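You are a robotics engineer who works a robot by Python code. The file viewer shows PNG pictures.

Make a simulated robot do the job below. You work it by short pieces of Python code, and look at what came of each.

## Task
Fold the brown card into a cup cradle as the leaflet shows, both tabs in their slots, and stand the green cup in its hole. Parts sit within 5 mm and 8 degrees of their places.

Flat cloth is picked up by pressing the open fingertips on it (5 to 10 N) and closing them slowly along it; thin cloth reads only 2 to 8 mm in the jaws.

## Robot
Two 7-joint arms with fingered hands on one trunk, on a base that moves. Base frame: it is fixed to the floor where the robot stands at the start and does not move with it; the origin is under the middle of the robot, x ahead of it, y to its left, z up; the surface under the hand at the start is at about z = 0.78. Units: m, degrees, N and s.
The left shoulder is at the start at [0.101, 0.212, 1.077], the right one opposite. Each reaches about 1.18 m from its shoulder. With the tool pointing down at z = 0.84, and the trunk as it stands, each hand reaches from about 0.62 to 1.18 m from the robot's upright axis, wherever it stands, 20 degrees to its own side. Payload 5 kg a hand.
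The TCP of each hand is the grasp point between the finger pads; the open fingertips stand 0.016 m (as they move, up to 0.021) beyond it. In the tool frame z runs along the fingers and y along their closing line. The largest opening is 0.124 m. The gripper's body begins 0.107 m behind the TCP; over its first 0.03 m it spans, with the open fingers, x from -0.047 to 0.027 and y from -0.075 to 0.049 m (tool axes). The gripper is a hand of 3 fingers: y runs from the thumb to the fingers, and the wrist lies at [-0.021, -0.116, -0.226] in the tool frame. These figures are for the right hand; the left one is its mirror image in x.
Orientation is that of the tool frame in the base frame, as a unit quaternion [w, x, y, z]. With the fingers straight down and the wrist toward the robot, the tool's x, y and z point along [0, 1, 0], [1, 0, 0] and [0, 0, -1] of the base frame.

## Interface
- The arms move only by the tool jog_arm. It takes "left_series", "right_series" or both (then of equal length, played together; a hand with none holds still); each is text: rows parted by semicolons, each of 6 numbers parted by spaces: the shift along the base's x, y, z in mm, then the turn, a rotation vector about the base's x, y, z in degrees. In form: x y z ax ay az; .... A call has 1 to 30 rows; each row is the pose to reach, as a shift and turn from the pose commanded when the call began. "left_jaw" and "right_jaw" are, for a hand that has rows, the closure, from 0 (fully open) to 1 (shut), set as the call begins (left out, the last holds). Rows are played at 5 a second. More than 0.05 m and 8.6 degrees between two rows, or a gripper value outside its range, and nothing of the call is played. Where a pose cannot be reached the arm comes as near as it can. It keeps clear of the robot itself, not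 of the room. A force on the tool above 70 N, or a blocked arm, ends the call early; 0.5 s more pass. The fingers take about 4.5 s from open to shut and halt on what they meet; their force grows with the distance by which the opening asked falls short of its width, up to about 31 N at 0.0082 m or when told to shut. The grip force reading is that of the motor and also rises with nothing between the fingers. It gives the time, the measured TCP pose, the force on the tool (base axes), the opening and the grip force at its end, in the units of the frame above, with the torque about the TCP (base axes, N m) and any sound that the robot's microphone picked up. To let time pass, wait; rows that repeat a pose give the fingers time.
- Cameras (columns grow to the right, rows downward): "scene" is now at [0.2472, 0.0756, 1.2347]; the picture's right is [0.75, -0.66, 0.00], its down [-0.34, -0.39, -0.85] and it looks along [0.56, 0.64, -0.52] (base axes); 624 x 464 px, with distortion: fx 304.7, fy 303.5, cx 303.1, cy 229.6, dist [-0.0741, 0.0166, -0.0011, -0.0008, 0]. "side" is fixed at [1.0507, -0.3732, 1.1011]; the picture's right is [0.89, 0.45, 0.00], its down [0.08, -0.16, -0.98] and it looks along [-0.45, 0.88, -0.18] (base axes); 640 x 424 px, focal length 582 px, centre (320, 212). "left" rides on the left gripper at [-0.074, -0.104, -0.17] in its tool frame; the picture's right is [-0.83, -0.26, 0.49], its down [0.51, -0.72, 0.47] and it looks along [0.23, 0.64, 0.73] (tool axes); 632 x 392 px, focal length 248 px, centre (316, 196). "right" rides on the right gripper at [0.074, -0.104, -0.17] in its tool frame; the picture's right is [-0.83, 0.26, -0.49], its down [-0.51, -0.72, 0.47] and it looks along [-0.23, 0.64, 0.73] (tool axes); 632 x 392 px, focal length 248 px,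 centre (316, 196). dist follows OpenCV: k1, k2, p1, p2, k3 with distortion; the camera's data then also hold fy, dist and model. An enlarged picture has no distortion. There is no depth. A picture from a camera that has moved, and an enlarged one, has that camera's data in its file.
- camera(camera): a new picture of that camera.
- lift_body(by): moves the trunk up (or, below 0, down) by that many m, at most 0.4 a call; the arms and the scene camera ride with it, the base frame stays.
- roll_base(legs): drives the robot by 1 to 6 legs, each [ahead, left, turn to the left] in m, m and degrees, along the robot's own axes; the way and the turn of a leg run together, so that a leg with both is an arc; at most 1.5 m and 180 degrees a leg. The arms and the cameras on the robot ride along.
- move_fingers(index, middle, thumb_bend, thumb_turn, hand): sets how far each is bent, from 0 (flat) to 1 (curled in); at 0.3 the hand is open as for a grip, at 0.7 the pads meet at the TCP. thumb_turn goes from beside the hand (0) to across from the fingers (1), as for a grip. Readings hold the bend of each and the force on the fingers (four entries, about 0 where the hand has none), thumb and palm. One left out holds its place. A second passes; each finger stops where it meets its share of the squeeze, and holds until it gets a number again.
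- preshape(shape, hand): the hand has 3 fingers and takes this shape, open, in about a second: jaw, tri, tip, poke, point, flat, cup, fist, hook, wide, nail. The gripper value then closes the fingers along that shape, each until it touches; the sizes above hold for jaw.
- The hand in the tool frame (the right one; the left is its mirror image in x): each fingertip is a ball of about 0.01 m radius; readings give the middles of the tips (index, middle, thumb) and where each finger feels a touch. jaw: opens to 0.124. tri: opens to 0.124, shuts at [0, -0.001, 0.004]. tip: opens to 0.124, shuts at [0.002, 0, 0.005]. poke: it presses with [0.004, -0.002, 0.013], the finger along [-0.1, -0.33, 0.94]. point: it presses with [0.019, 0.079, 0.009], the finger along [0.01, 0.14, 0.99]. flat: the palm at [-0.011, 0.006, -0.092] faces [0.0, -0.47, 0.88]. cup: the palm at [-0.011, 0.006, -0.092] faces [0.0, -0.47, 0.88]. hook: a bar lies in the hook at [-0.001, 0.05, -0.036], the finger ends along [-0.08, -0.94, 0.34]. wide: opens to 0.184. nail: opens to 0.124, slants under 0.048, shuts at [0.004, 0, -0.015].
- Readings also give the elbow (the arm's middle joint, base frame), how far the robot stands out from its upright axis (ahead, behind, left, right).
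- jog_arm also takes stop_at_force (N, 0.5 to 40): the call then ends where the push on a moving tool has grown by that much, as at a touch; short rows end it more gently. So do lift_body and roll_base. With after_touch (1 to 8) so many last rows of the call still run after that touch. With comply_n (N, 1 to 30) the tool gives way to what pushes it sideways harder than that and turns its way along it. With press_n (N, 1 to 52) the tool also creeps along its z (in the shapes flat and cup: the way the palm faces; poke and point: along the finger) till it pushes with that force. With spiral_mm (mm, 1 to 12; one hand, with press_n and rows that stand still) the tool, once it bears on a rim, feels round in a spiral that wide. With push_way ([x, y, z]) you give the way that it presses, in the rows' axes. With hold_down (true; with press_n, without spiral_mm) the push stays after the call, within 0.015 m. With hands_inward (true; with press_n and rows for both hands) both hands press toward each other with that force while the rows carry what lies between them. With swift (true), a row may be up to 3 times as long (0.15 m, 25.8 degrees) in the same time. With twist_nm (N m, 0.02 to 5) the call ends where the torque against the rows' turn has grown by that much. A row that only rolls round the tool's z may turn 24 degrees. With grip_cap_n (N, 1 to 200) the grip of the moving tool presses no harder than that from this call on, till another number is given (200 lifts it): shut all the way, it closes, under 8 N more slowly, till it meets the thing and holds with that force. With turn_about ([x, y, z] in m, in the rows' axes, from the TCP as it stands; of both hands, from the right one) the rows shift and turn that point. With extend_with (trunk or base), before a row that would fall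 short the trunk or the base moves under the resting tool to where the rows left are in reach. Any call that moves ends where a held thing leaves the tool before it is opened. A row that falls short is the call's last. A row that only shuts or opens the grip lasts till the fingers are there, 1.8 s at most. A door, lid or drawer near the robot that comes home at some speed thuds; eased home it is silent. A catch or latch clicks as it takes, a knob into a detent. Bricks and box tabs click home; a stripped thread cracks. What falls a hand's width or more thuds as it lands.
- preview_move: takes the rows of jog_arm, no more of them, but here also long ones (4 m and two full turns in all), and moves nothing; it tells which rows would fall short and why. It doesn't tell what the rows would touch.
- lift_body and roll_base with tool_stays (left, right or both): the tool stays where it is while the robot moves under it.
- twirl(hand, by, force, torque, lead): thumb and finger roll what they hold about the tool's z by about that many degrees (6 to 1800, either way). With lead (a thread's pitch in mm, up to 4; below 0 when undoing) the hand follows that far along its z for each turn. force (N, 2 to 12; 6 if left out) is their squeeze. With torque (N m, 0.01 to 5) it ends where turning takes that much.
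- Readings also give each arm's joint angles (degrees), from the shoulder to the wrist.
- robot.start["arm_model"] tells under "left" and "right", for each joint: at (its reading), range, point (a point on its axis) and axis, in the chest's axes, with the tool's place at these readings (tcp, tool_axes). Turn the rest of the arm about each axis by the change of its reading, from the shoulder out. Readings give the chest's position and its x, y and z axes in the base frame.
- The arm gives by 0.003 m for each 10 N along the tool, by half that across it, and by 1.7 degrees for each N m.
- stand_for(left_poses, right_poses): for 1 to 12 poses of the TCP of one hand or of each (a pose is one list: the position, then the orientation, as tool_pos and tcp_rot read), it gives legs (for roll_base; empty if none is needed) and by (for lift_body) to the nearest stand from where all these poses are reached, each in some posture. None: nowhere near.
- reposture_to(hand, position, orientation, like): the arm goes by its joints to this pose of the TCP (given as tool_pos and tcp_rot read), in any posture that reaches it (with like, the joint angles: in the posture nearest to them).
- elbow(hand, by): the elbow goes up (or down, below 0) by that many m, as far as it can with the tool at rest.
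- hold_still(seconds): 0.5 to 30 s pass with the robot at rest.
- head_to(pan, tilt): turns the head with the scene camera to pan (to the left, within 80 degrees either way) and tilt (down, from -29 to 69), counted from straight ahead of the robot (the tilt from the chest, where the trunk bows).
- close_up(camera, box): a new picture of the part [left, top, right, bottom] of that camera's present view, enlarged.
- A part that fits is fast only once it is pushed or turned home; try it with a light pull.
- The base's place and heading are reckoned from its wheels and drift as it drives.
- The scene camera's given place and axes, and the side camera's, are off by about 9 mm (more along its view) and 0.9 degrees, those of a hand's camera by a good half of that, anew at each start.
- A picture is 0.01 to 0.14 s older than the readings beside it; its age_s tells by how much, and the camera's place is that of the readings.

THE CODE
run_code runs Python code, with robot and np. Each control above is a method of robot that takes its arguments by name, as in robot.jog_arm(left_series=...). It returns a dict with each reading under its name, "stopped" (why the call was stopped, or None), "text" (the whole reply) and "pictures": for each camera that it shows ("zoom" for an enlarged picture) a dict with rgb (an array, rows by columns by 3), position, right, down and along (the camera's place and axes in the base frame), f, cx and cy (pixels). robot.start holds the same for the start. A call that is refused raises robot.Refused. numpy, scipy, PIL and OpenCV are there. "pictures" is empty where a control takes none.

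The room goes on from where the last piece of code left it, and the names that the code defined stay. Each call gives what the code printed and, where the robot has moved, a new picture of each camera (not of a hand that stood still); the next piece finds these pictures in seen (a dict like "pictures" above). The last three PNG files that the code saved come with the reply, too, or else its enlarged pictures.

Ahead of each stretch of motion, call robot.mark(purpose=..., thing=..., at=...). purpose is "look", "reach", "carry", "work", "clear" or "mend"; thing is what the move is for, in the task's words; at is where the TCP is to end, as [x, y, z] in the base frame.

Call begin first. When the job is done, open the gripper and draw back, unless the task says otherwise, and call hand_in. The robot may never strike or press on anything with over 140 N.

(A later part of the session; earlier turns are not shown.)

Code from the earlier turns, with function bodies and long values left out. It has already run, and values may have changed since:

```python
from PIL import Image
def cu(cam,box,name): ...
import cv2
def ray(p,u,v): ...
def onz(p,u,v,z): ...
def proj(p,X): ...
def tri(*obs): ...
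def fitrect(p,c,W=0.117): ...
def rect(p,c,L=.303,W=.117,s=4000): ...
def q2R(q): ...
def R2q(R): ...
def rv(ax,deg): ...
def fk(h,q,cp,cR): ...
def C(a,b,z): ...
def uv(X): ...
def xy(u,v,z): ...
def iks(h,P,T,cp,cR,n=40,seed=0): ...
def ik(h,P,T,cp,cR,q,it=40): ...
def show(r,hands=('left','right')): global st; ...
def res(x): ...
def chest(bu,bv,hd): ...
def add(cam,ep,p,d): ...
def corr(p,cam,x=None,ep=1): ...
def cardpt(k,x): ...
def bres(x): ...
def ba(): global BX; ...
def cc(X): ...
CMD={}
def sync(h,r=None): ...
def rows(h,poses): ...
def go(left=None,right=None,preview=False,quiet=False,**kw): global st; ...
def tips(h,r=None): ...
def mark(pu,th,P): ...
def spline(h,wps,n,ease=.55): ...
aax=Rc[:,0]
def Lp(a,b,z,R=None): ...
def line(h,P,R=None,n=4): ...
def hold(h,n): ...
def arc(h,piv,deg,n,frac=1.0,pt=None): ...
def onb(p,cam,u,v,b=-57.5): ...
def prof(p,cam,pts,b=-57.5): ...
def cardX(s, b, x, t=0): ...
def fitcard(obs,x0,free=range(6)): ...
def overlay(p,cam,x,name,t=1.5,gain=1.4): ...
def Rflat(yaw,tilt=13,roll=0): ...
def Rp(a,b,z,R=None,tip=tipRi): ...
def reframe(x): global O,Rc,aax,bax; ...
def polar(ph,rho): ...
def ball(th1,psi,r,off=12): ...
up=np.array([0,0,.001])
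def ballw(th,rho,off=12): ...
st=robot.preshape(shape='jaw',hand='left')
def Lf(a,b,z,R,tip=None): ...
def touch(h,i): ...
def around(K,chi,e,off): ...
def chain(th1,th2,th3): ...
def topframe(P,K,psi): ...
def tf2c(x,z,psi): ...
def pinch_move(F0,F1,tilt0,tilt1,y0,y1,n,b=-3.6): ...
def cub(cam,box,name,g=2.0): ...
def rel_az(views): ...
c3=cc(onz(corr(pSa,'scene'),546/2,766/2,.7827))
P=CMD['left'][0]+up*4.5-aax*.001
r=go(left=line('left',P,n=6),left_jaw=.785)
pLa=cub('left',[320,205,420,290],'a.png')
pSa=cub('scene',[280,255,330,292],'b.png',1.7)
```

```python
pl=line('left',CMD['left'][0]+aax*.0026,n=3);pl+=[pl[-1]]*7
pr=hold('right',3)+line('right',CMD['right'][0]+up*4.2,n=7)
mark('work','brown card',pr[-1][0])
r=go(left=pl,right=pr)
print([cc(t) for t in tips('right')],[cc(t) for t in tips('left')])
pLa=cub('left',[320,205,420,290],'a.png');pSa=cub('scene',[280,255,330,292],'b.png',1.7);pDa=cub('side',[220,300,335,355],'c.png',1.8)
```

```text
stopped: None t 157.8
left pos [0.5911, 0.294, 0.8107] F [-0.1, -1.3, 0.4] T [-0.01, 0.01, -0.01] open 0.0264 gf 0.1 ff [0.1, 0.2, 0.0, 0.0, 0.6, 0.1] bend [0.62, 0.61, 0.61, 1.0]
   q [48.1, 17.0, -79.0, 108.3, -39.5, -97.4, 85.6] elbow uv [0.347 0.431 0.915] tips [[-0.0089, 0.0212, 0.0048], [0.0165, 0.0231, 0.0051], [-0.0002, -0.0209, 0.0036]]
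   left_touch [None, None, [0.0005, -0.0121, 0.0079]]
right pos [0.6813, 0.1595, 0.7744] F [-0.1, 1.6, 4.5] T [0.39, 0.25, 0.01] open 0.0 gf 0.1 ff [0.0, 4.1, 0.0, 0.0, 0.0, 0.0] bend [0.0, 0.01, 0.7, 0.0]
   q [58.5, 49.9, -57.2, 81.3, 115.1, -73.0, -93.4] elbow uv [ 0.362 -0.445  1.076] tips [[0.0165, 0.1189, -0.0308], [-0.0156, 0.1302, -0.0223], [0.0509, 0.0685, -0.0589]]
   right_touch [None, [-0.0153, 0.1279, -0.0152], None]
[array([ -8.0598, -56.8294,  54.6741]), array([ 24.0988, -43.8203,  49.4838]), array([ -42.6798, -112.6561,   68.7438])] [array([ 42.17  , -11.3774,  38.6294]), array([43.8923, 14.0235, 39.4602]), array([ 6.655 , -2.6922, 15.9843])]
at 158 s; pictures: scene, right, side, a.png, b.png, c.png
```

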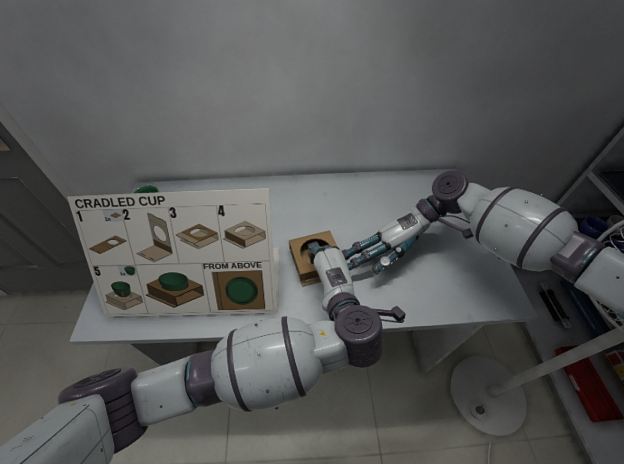

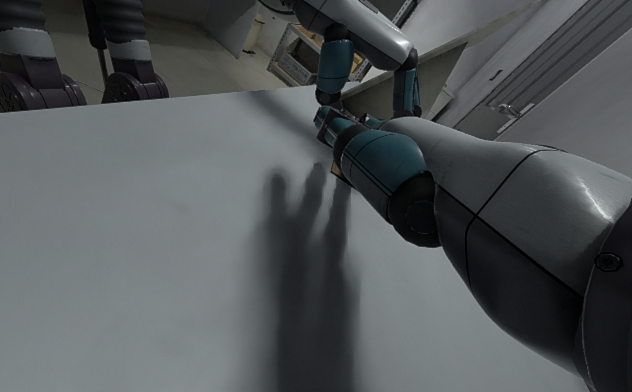

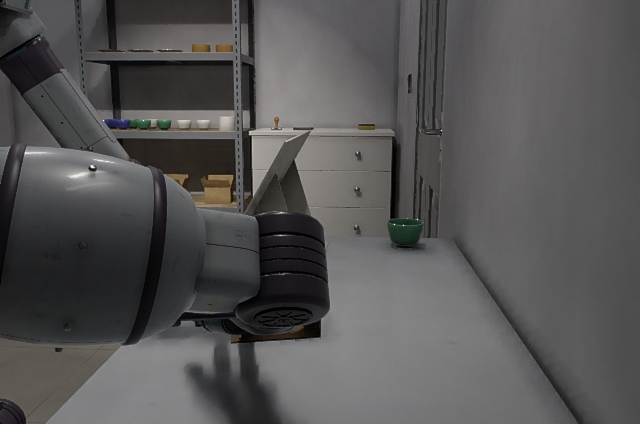

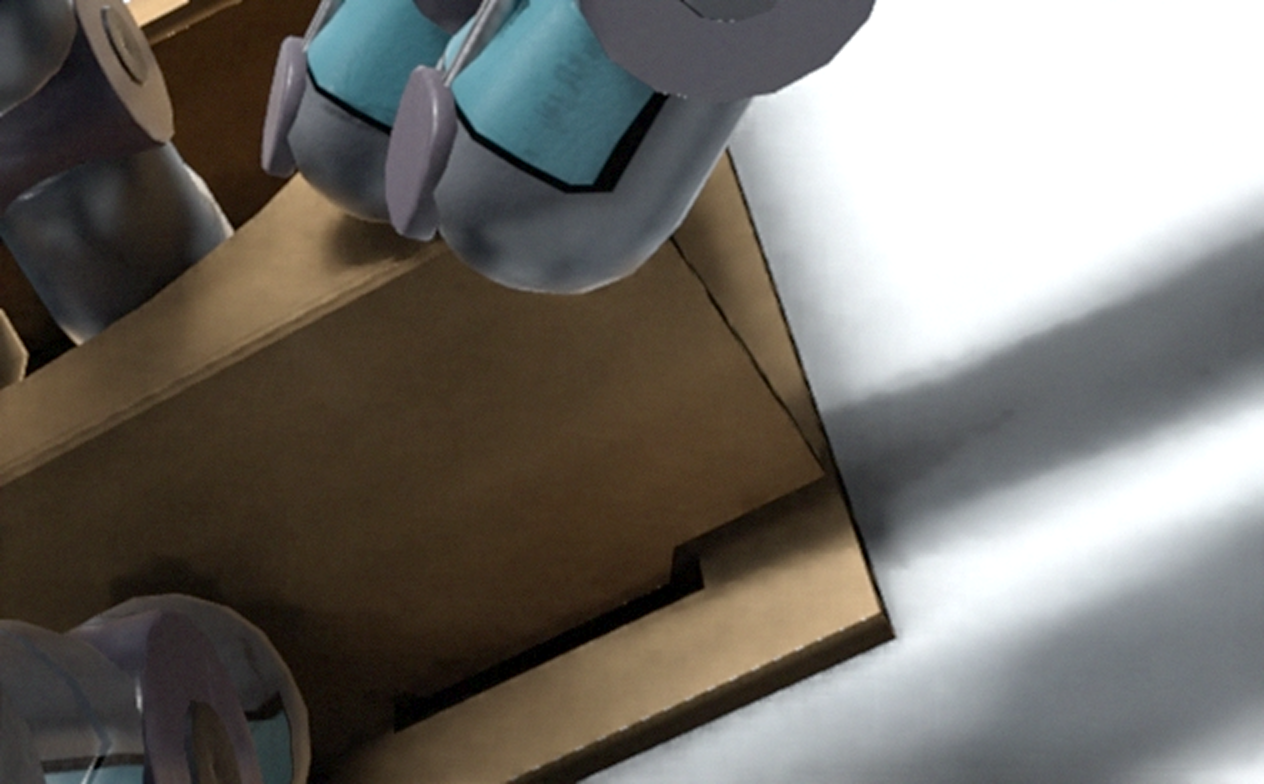

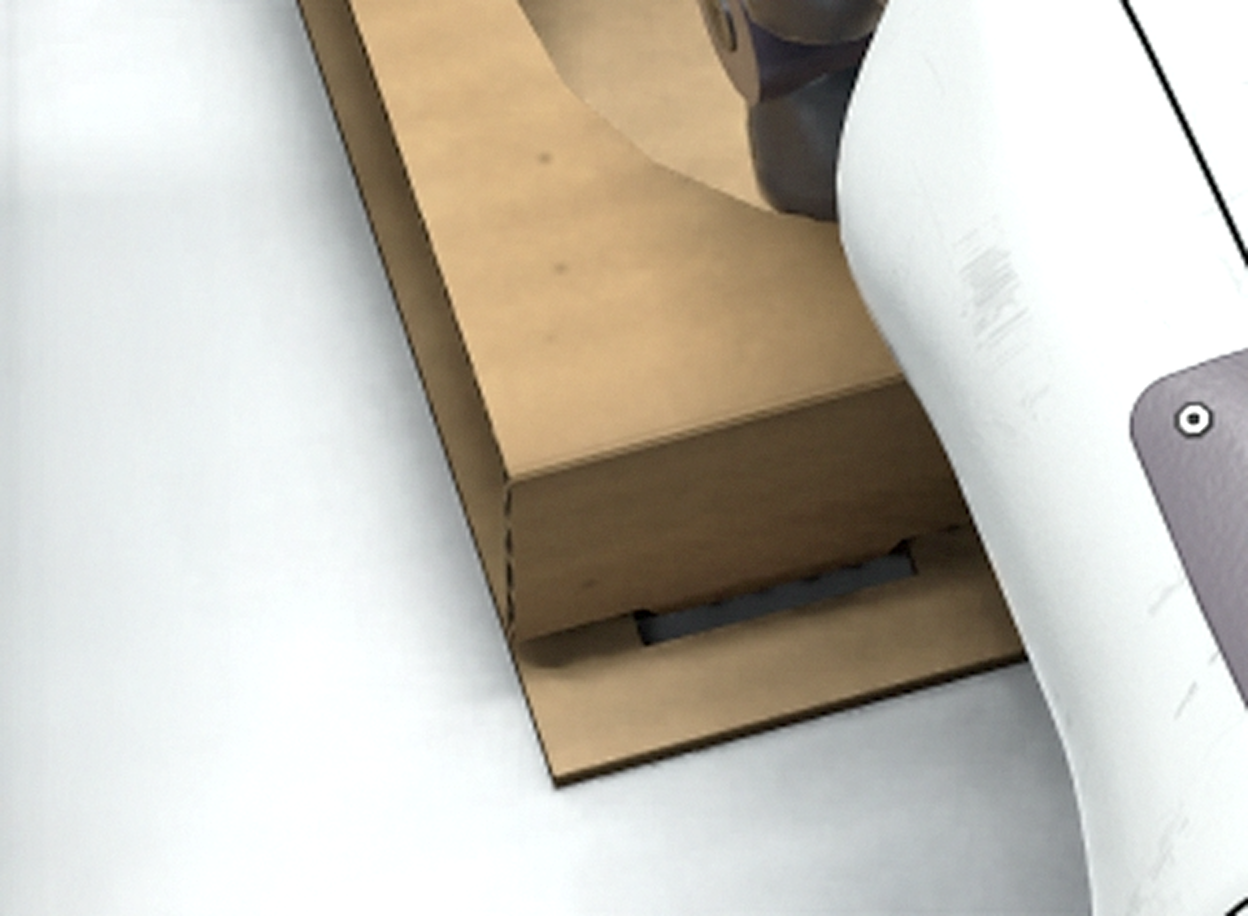

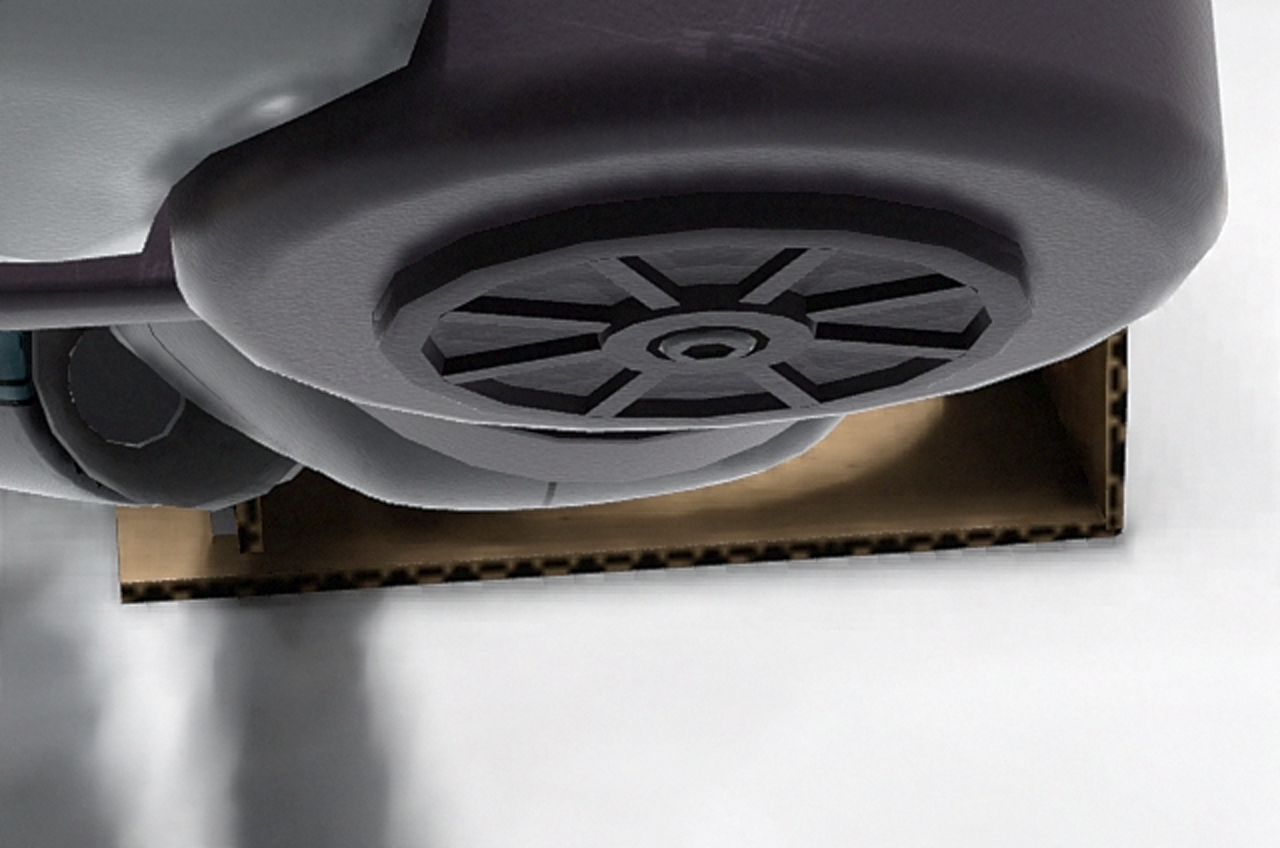

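```python
pl=line('left',CMD['left'][0]-aax*.0021+up*1,n=3);pl+=[pl[-1]]*6
pr=hold('right',2)+line('right',CMD['right'][0]+up*3.5,n=7)
mark('work','brown card',pr[-1][0])
r=go(left=pl,right=pr)
print([cc(t) for t in tips('right')],[cc(t) for t in tips('left')])
pLa=cub('left',[320,205,420,290],'a.png');pDa=cub('side',[220,300,335,355],'c.png',1.8)
```

```text
stopped: None t 160.2
left pos [0.5916, 0.2922, 0.813] F [0.6, -0.4, -0.8] T [0.0, 0.03, 0.0] open 0.0257 gf 0.0 ff [0.0, 0.5, 0.1, 0.0, 0.6, 0.0] bend [0.62, 0.61, 0.62, 1.0]
   q [48.5, 17.0, -79.5, 108.5, -39.3, -97.9, 85.9] elbow uv [0.347 0.43  0.915] tips [[-0.0089, 0.0212, 0.0048], [0.0161, 0.0239, 0.006], [-0.0002, -0.0209, 0.0036]]
   left_touch [None, [0.0197, 0.0169, 0.0023], [0.0002, -0.013, 0.0088]]
right pos [0.6813, 0.1579, 0.7751] F [-0.1, 0.7, 0.6] T [0.03, 0.05, -0.01] open 0.0 gf 0.0 ff [0.0, 0.9, 0.1, 0.1, 0.0, 0.1] bend [0.0, 0.01, 0.7, 0.0]
   q [58.7, 50.1, -57.4, 81.8, 114.6, -72.9, -92.7] elbow uv [ 0.36  -0.446  1.077] tips [[0.0165, 0.1189, -0.0308], [-0.0149, 0.1292, -0.0219], [0.0509, 0.0685, -0.0589]]
   right_touch [None, [-0.0151, 0.1272, -0.0137], None]
heard click, click
[array([ -8.8308, -57.5012,  54.3996]), array([ 22.6104, -45.4184,  48.3404]), array([ -43.4158, -113.1814,   69.1212])] [array([ 41.4472, -13.0982,  40.8973]), array([44.3244, 11.9042, 41.4731]), array([ 5.909 , -4.3929, 18.2967])]
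at 160 s; pictures: scene, side, a.png, c.png
```

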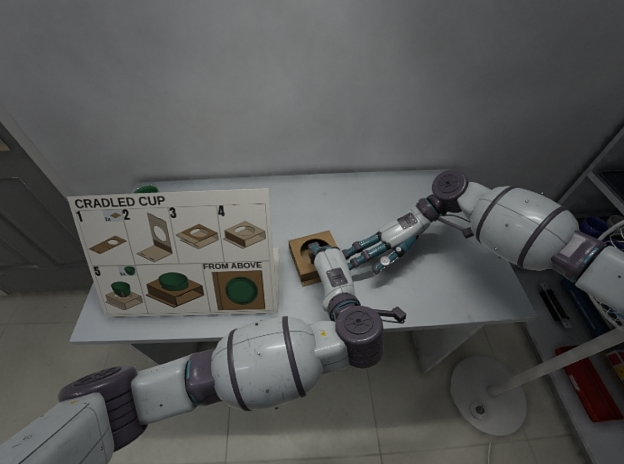

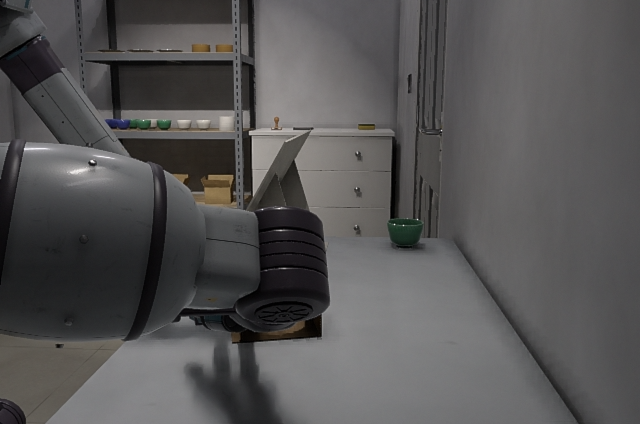

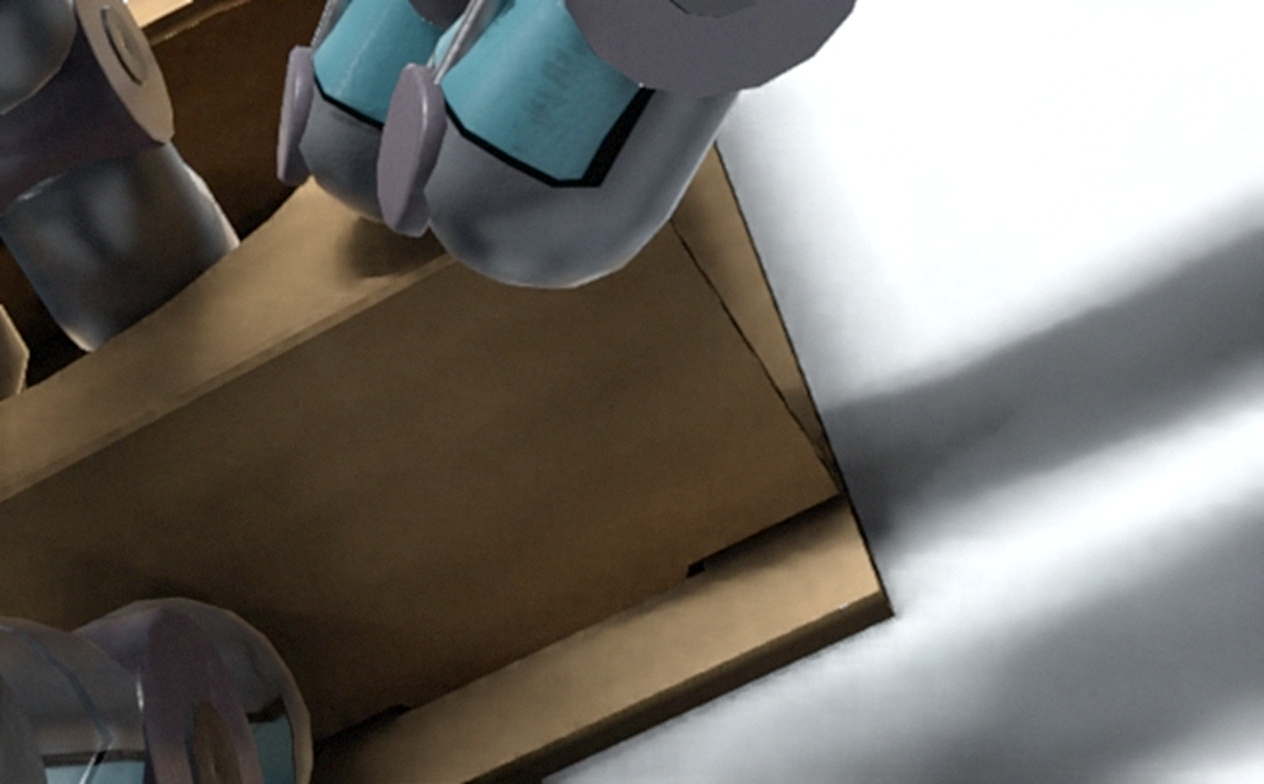

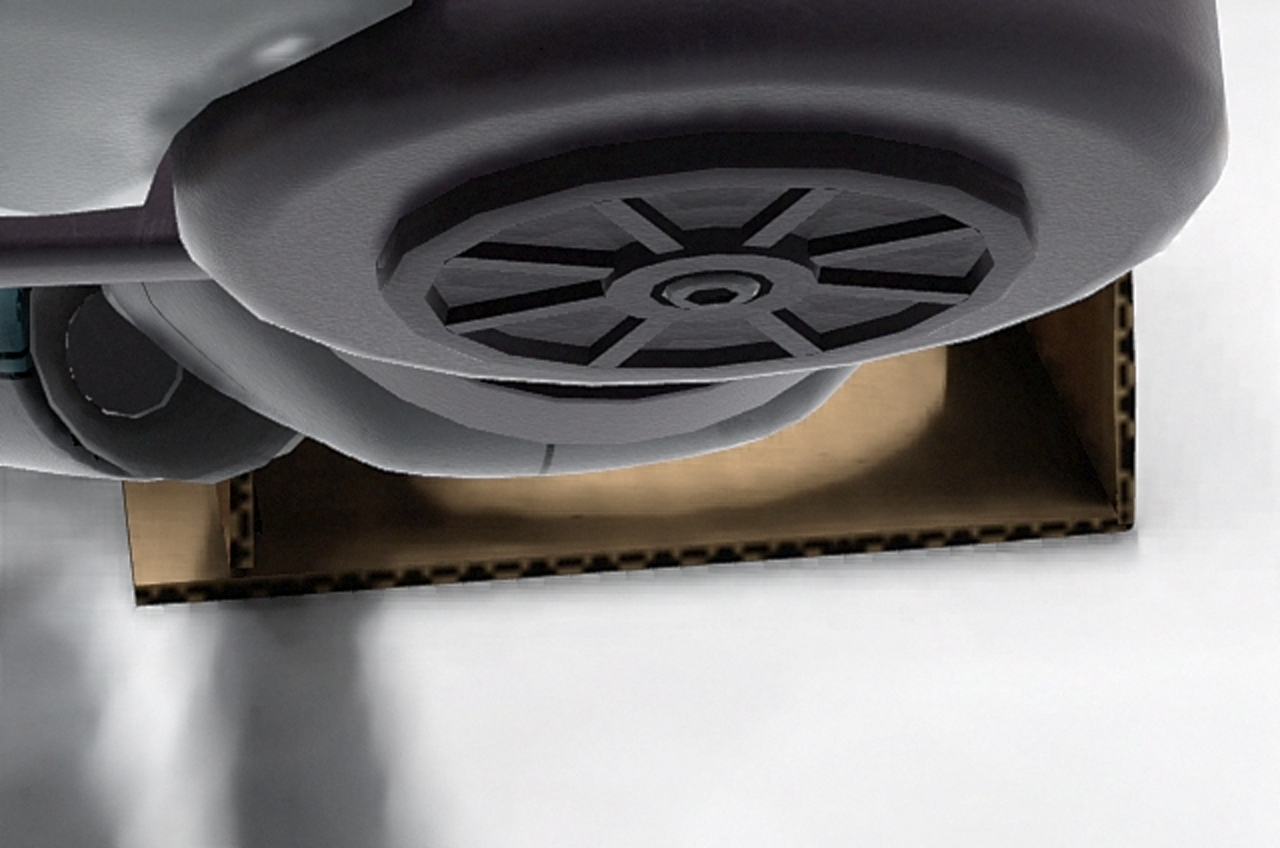

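```python
pr=line('right',CMD['right'][0]-up*14,n=8)
mark('work','brown card',pr[-1][0])
r=go(right=pr);show(r,['left'])
print([cc(t) for t in tips('right')],[cc(t) for t in tips('left')])
pLa=cub('left',[320,205,420,290],'a.png');pSa=cub('scene',[280,255,330,292],'b.png',1.7)
```

```text
stopped: None t 162.3
right pos [0.6828, 0.1595, 0.767] F [-2.1, 0.0, 10.2] T [1.04, 0.56, 0.11] open 0.0 gf 0.1 ff [0.0, 10.5, 0.1, 0.1, 0.1, 0.1] bend [0.0, 0.0, 0.7, 0.0]
   q [57.8, 49.2, -56.6, 79.8, 115.9, -73.4, -95.1] elbow uv [ 0.364 -0.44   1.07 ] tips [[0.0165, 0.1189, -0.0308], [-0.0154, 0.1309, -0.0224], [0.0509, 0.0685, -0.0589]]
   right_touch [None, [-0.0153, 0.1291, -0.0172], None]
stopped: None t 162.3
left pos [0.5914, 0.2932, 0.8119] F [0.7, 0.3, 0.3] T [-0.03, 0.0, 0.04] open 0.0247 gf 0.1 ff [0.4, 0.2, 0.0, 0.1, 0.1, 0.0] bend [0.61, 0.61, 0.63, 1.0]
   q [48.5, 17.0, -79.5, 108.4, -39.3, -97.9, 85.9] elbow uv [0.346 0.434 0.915] tips [[-0.0093, 0.0227, 0.0048], [0.0161, 0.0239, 0.006], [-0.0002, -0.0209, 0.0036]]
[array([ -7.6381, -59.2076,  49.564 ]), array([ 24.277 , -45.2948,  45.0888]), array([ -42.0538, -115.4915,   62.2454])] [array([ 43.1581, -12.5927,  40.6378]), array([44.7929, 12.81  , 40.3731]), array([ 6.3775, -3.4871, 17.1967])]
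at 162 s; pictures: scene, right, side, a.png, b.png
```

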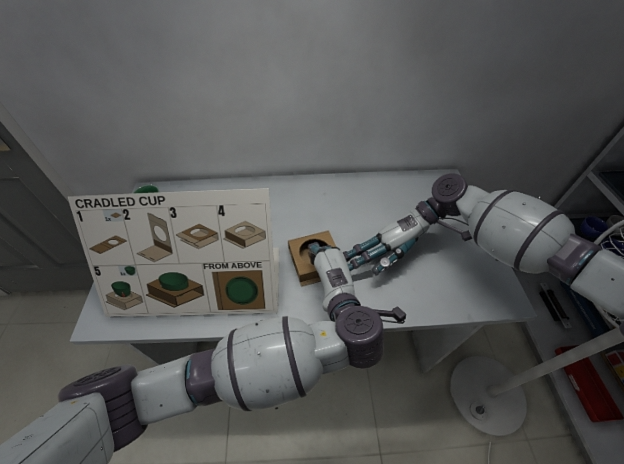

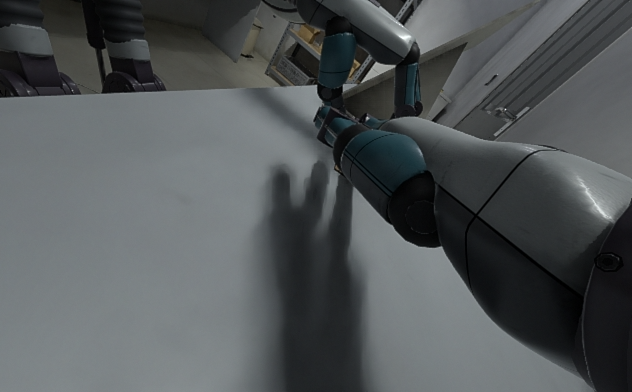

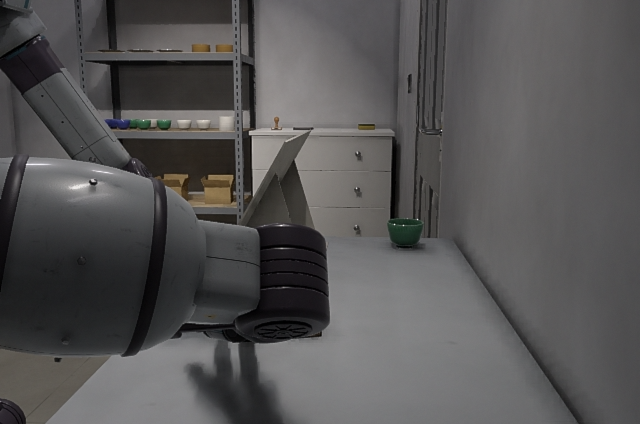

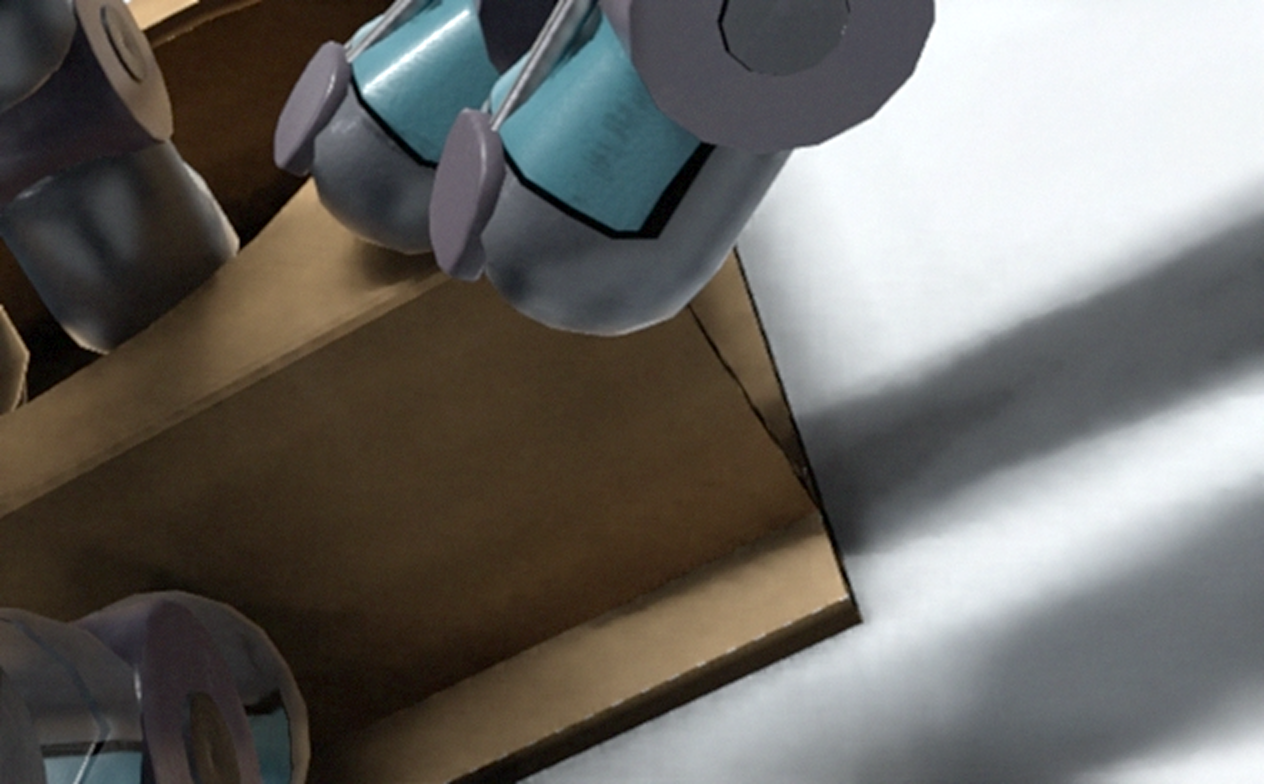

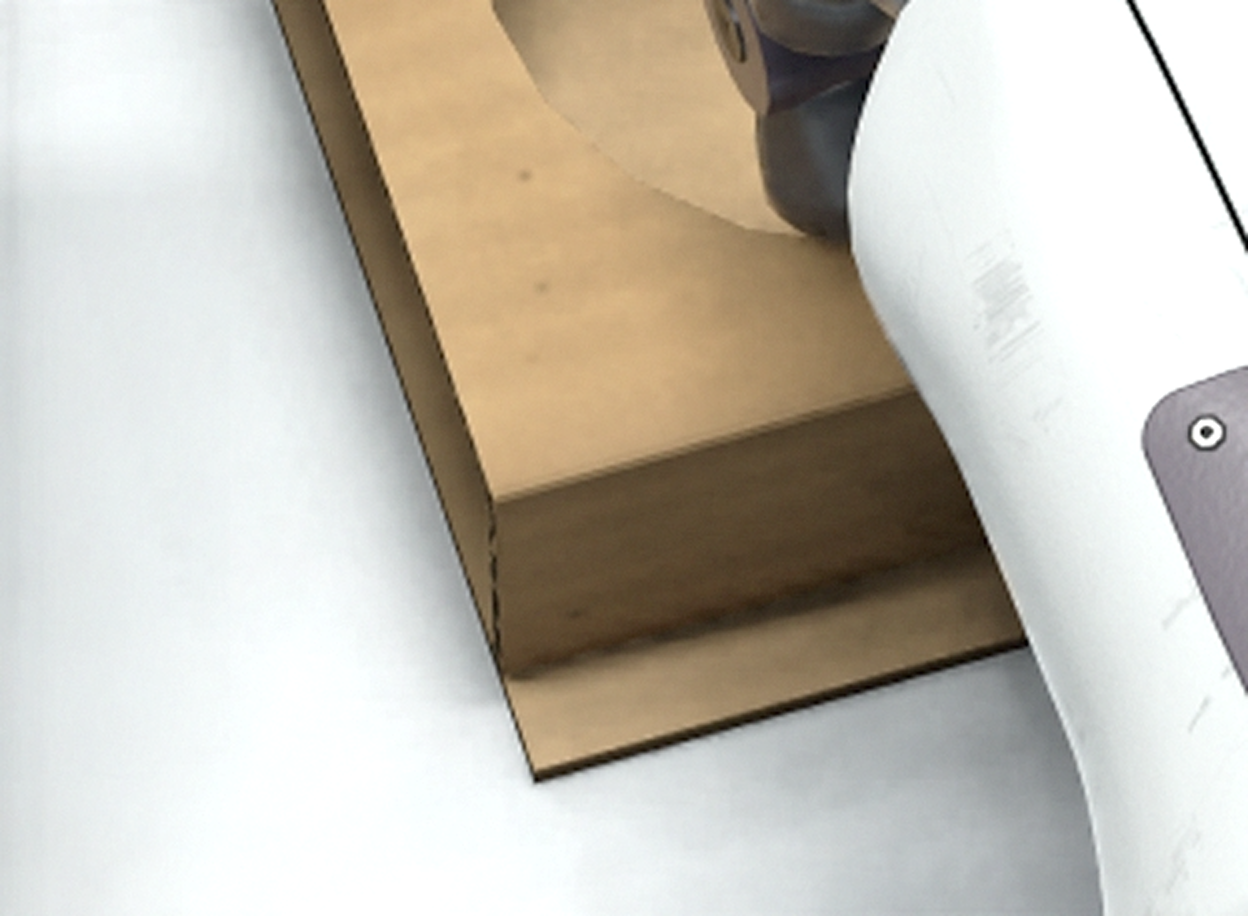

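```python
pl=line('left',CMD['left'][0]+up*5,n=2);pl+=[pl[-1]]*10
pr=hold('right',3)+line('right',CMD['right'][0]+up*18,n=9)
mark('clear','brown card',pr[-1][0])
r=go(left=pl,right=pr,left_jaw=.70)
pL_1=cub('left',[320,205,420,290],'a.png')
r=robot.hold_still(seconds=3);show(r)
print([cc(t) for t in tips('right')],[cc(t) for t in tips('left')])
pLa=cub('left',[320,205,420,290],'b.png');pDa=cub('side',[220,300,335,355],'c.png',1.8)
```

```text
stopped: None t 165.8
left pos [0.5908, 0.2923, 0.8175] F [0.3, 0.3, -0.2] T [-0.02, 0.0, 0.02] open 0.0362 gf 0.0 ff [0.0, 0.0, 0.0, 0.0, 0.1, 0.0] bend [0.58, 0.58, 0.59, 1.0]
   q [48.6, 17.1, -79.3, 109.0, -39.2, -98.2, 85.4] elbow uv [0.349 0.431 0.917] tips [[-0.0089, 0.0276, 0.0049], [0.0146, 0.0291, 0.0042], [0.0019, -0.0289, 0.0026]]
right pos [0.6816, 0.1583, 0.7798] F [-0.7, -0.3, -0.2] T [-0.01, 0.0, -0.02] open 0.0 gf 0.0 ff [0.0, 0.0, 0.0, 0.1, 0.1, 0.0] bend [0.0, 0.0, 0.7, 0.0]
   q [59.2, 50.5, -57.9, 82.3, 114.8, -72.7, -92.3] elbow uv [ 0.361 -0.445  1.082] tips [[0.0165, 0.1189, -0.0308], [-0.015, 0.1309, -0.024], [0.0509, 0.0685, -0.0589]]
stopped: None t 168.8
left pos [0.5907, 0.2923, 0.8174] F [-0.5, -0.3, 0.7] T [-0.04, -0.01, 0.0] open 0.0362 gf 0.0 ff [0.1, 0.0, 0.1, 0.0, 0.1, 0.0] bend [0.58, 0.58, 0.59, 1.0]
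   q [48.6, 17.0, -79.3, 109.0, -39.2, -98.2, 85.4] elbow uv [0.349 0.431 0.917] tips [[-0.0089, 0.0276, 0.0049], [0.0146, 0.0291, 0.0042], [0.0019, -0.0289, 0.0026]]
right pos [0.6816, 0.1583, 0.7797] F [0.7, 1.2, -0.6] T [0.0, -0.03, 0.0] open 0.0 gf 0.0 ff [0.1, 0.0, 0.0, 0.0, 0.1, 0.0] bend [0.0, 0.0, 0.7, 0.0]
   q [59.2, 50.5, -57.9, 82.3, 114.8, -72.7, -92.3] elbow uv [ 0.361 -0.445  1.082] tips [[0.0165, 0.1189, -0.0308], [-0.015, 0.1309, -0.024], [0.0509, 0.0685, -0.0589]]
[array([ -8.3715, -57.1151,  58.5163]), array([ 23.1755, -43.9243,  54.8722]), array([ -42.9687, -112.7275,   73.4638])] [array([ 46.1615, -12.4589,  48.8042]), array([46.9814, 11.039 , 50.2766]), array([-1.918 , -1.6536, 19.0421])]
at 169 s; pictures: scene, right, left, side, a.png, b.png, c.png
```

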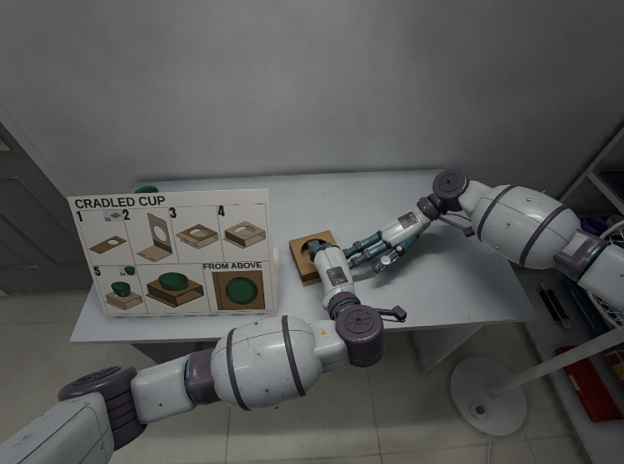

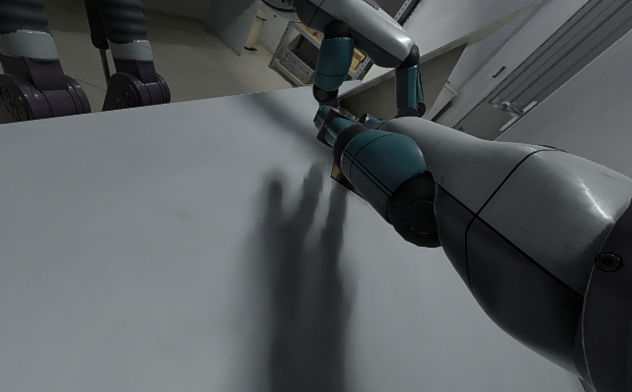

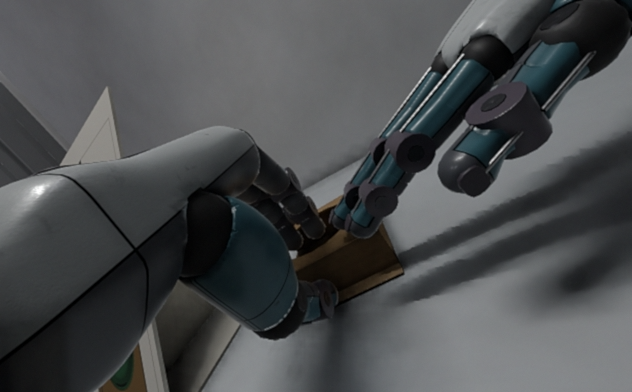

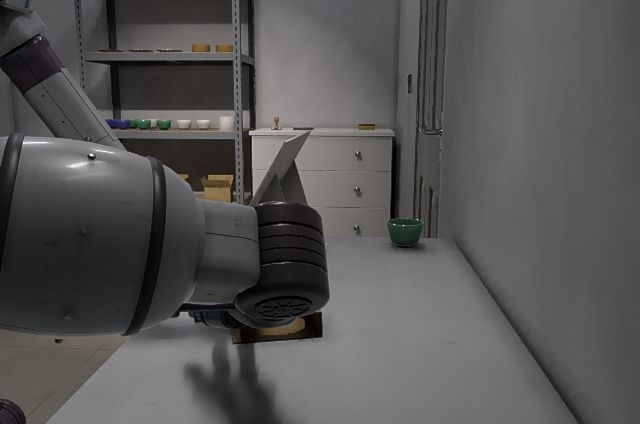

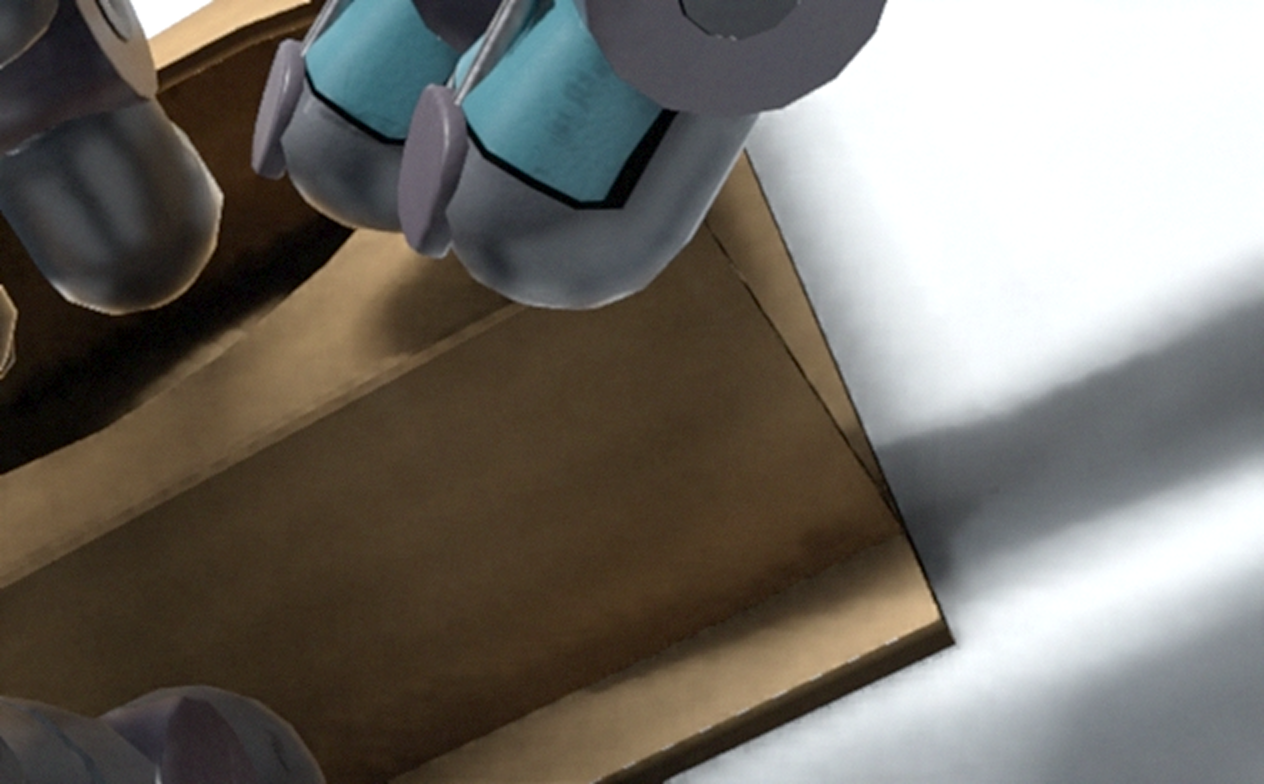

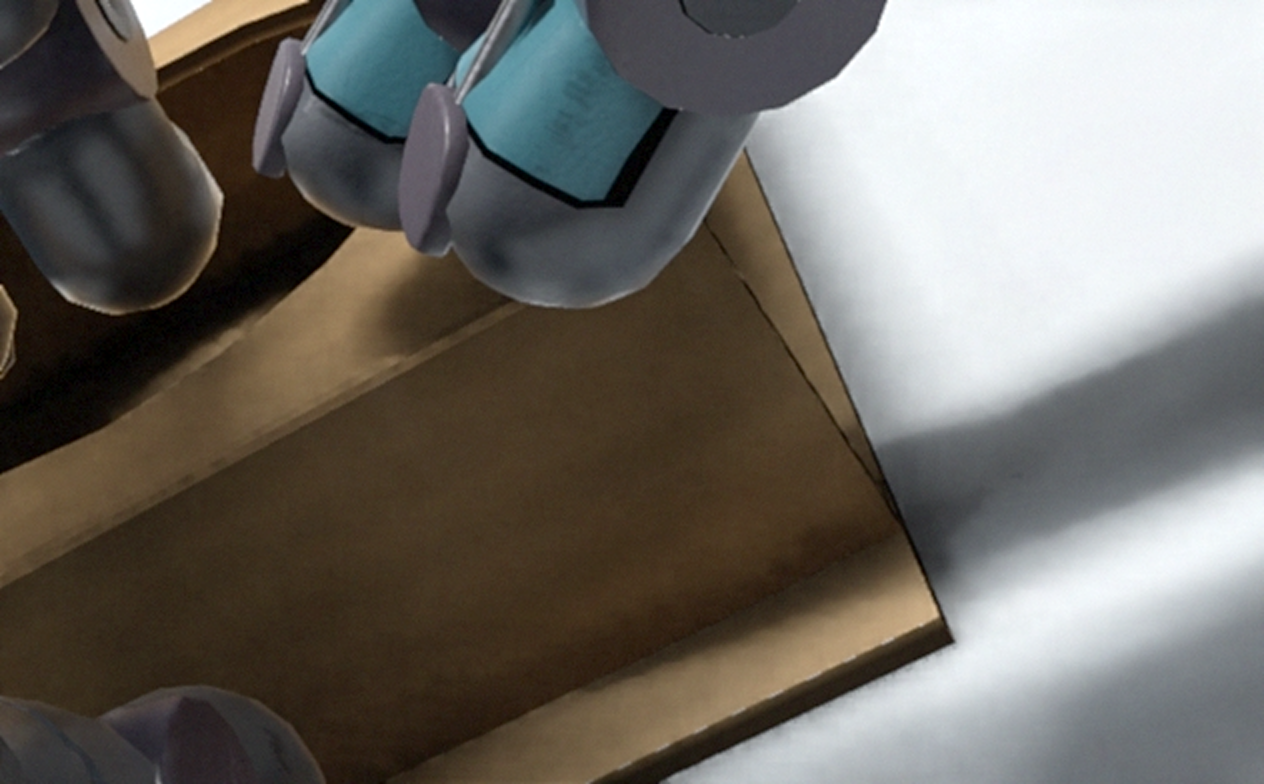

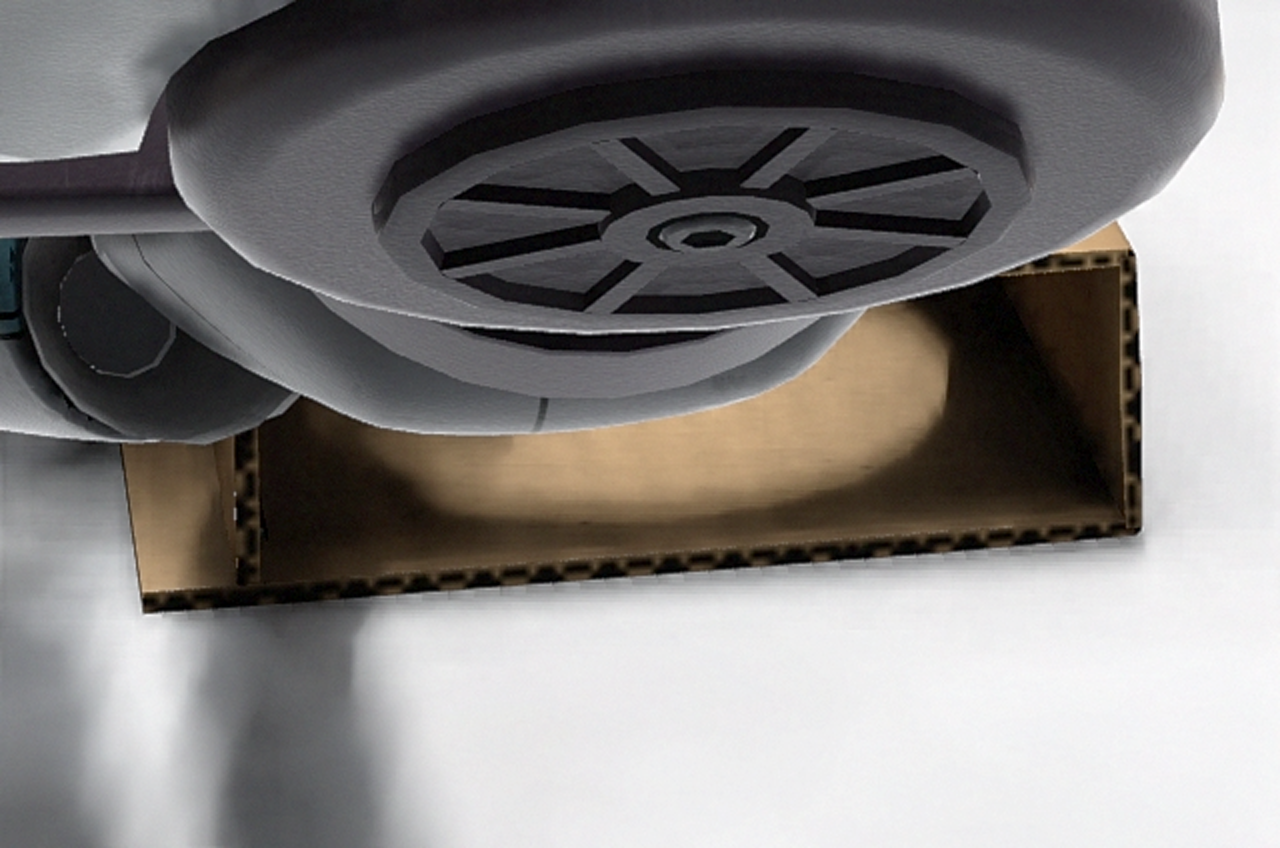

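```python
P4={c:robot.camera(camera=c)['pictures'][c] for c in ['scene','side','left','right']}
def up2(im): return cv2.resize(im,None,fx=2,fy=2,interpolation=cv2.INTER_CUBIC)
Image.fromarray(up2(P4['scene']['rgb'])).save('a.png')
Image.fromarray(up2(P4['side']['rgb'])).save('b.png')
Image.fromarray(np.vstack([up2(P4['left']['rgb']),up2(P4['right']['rgb'])])).save('c.png')
```

```text
at 169 s; pictures: a.png, b.png, c.png
```

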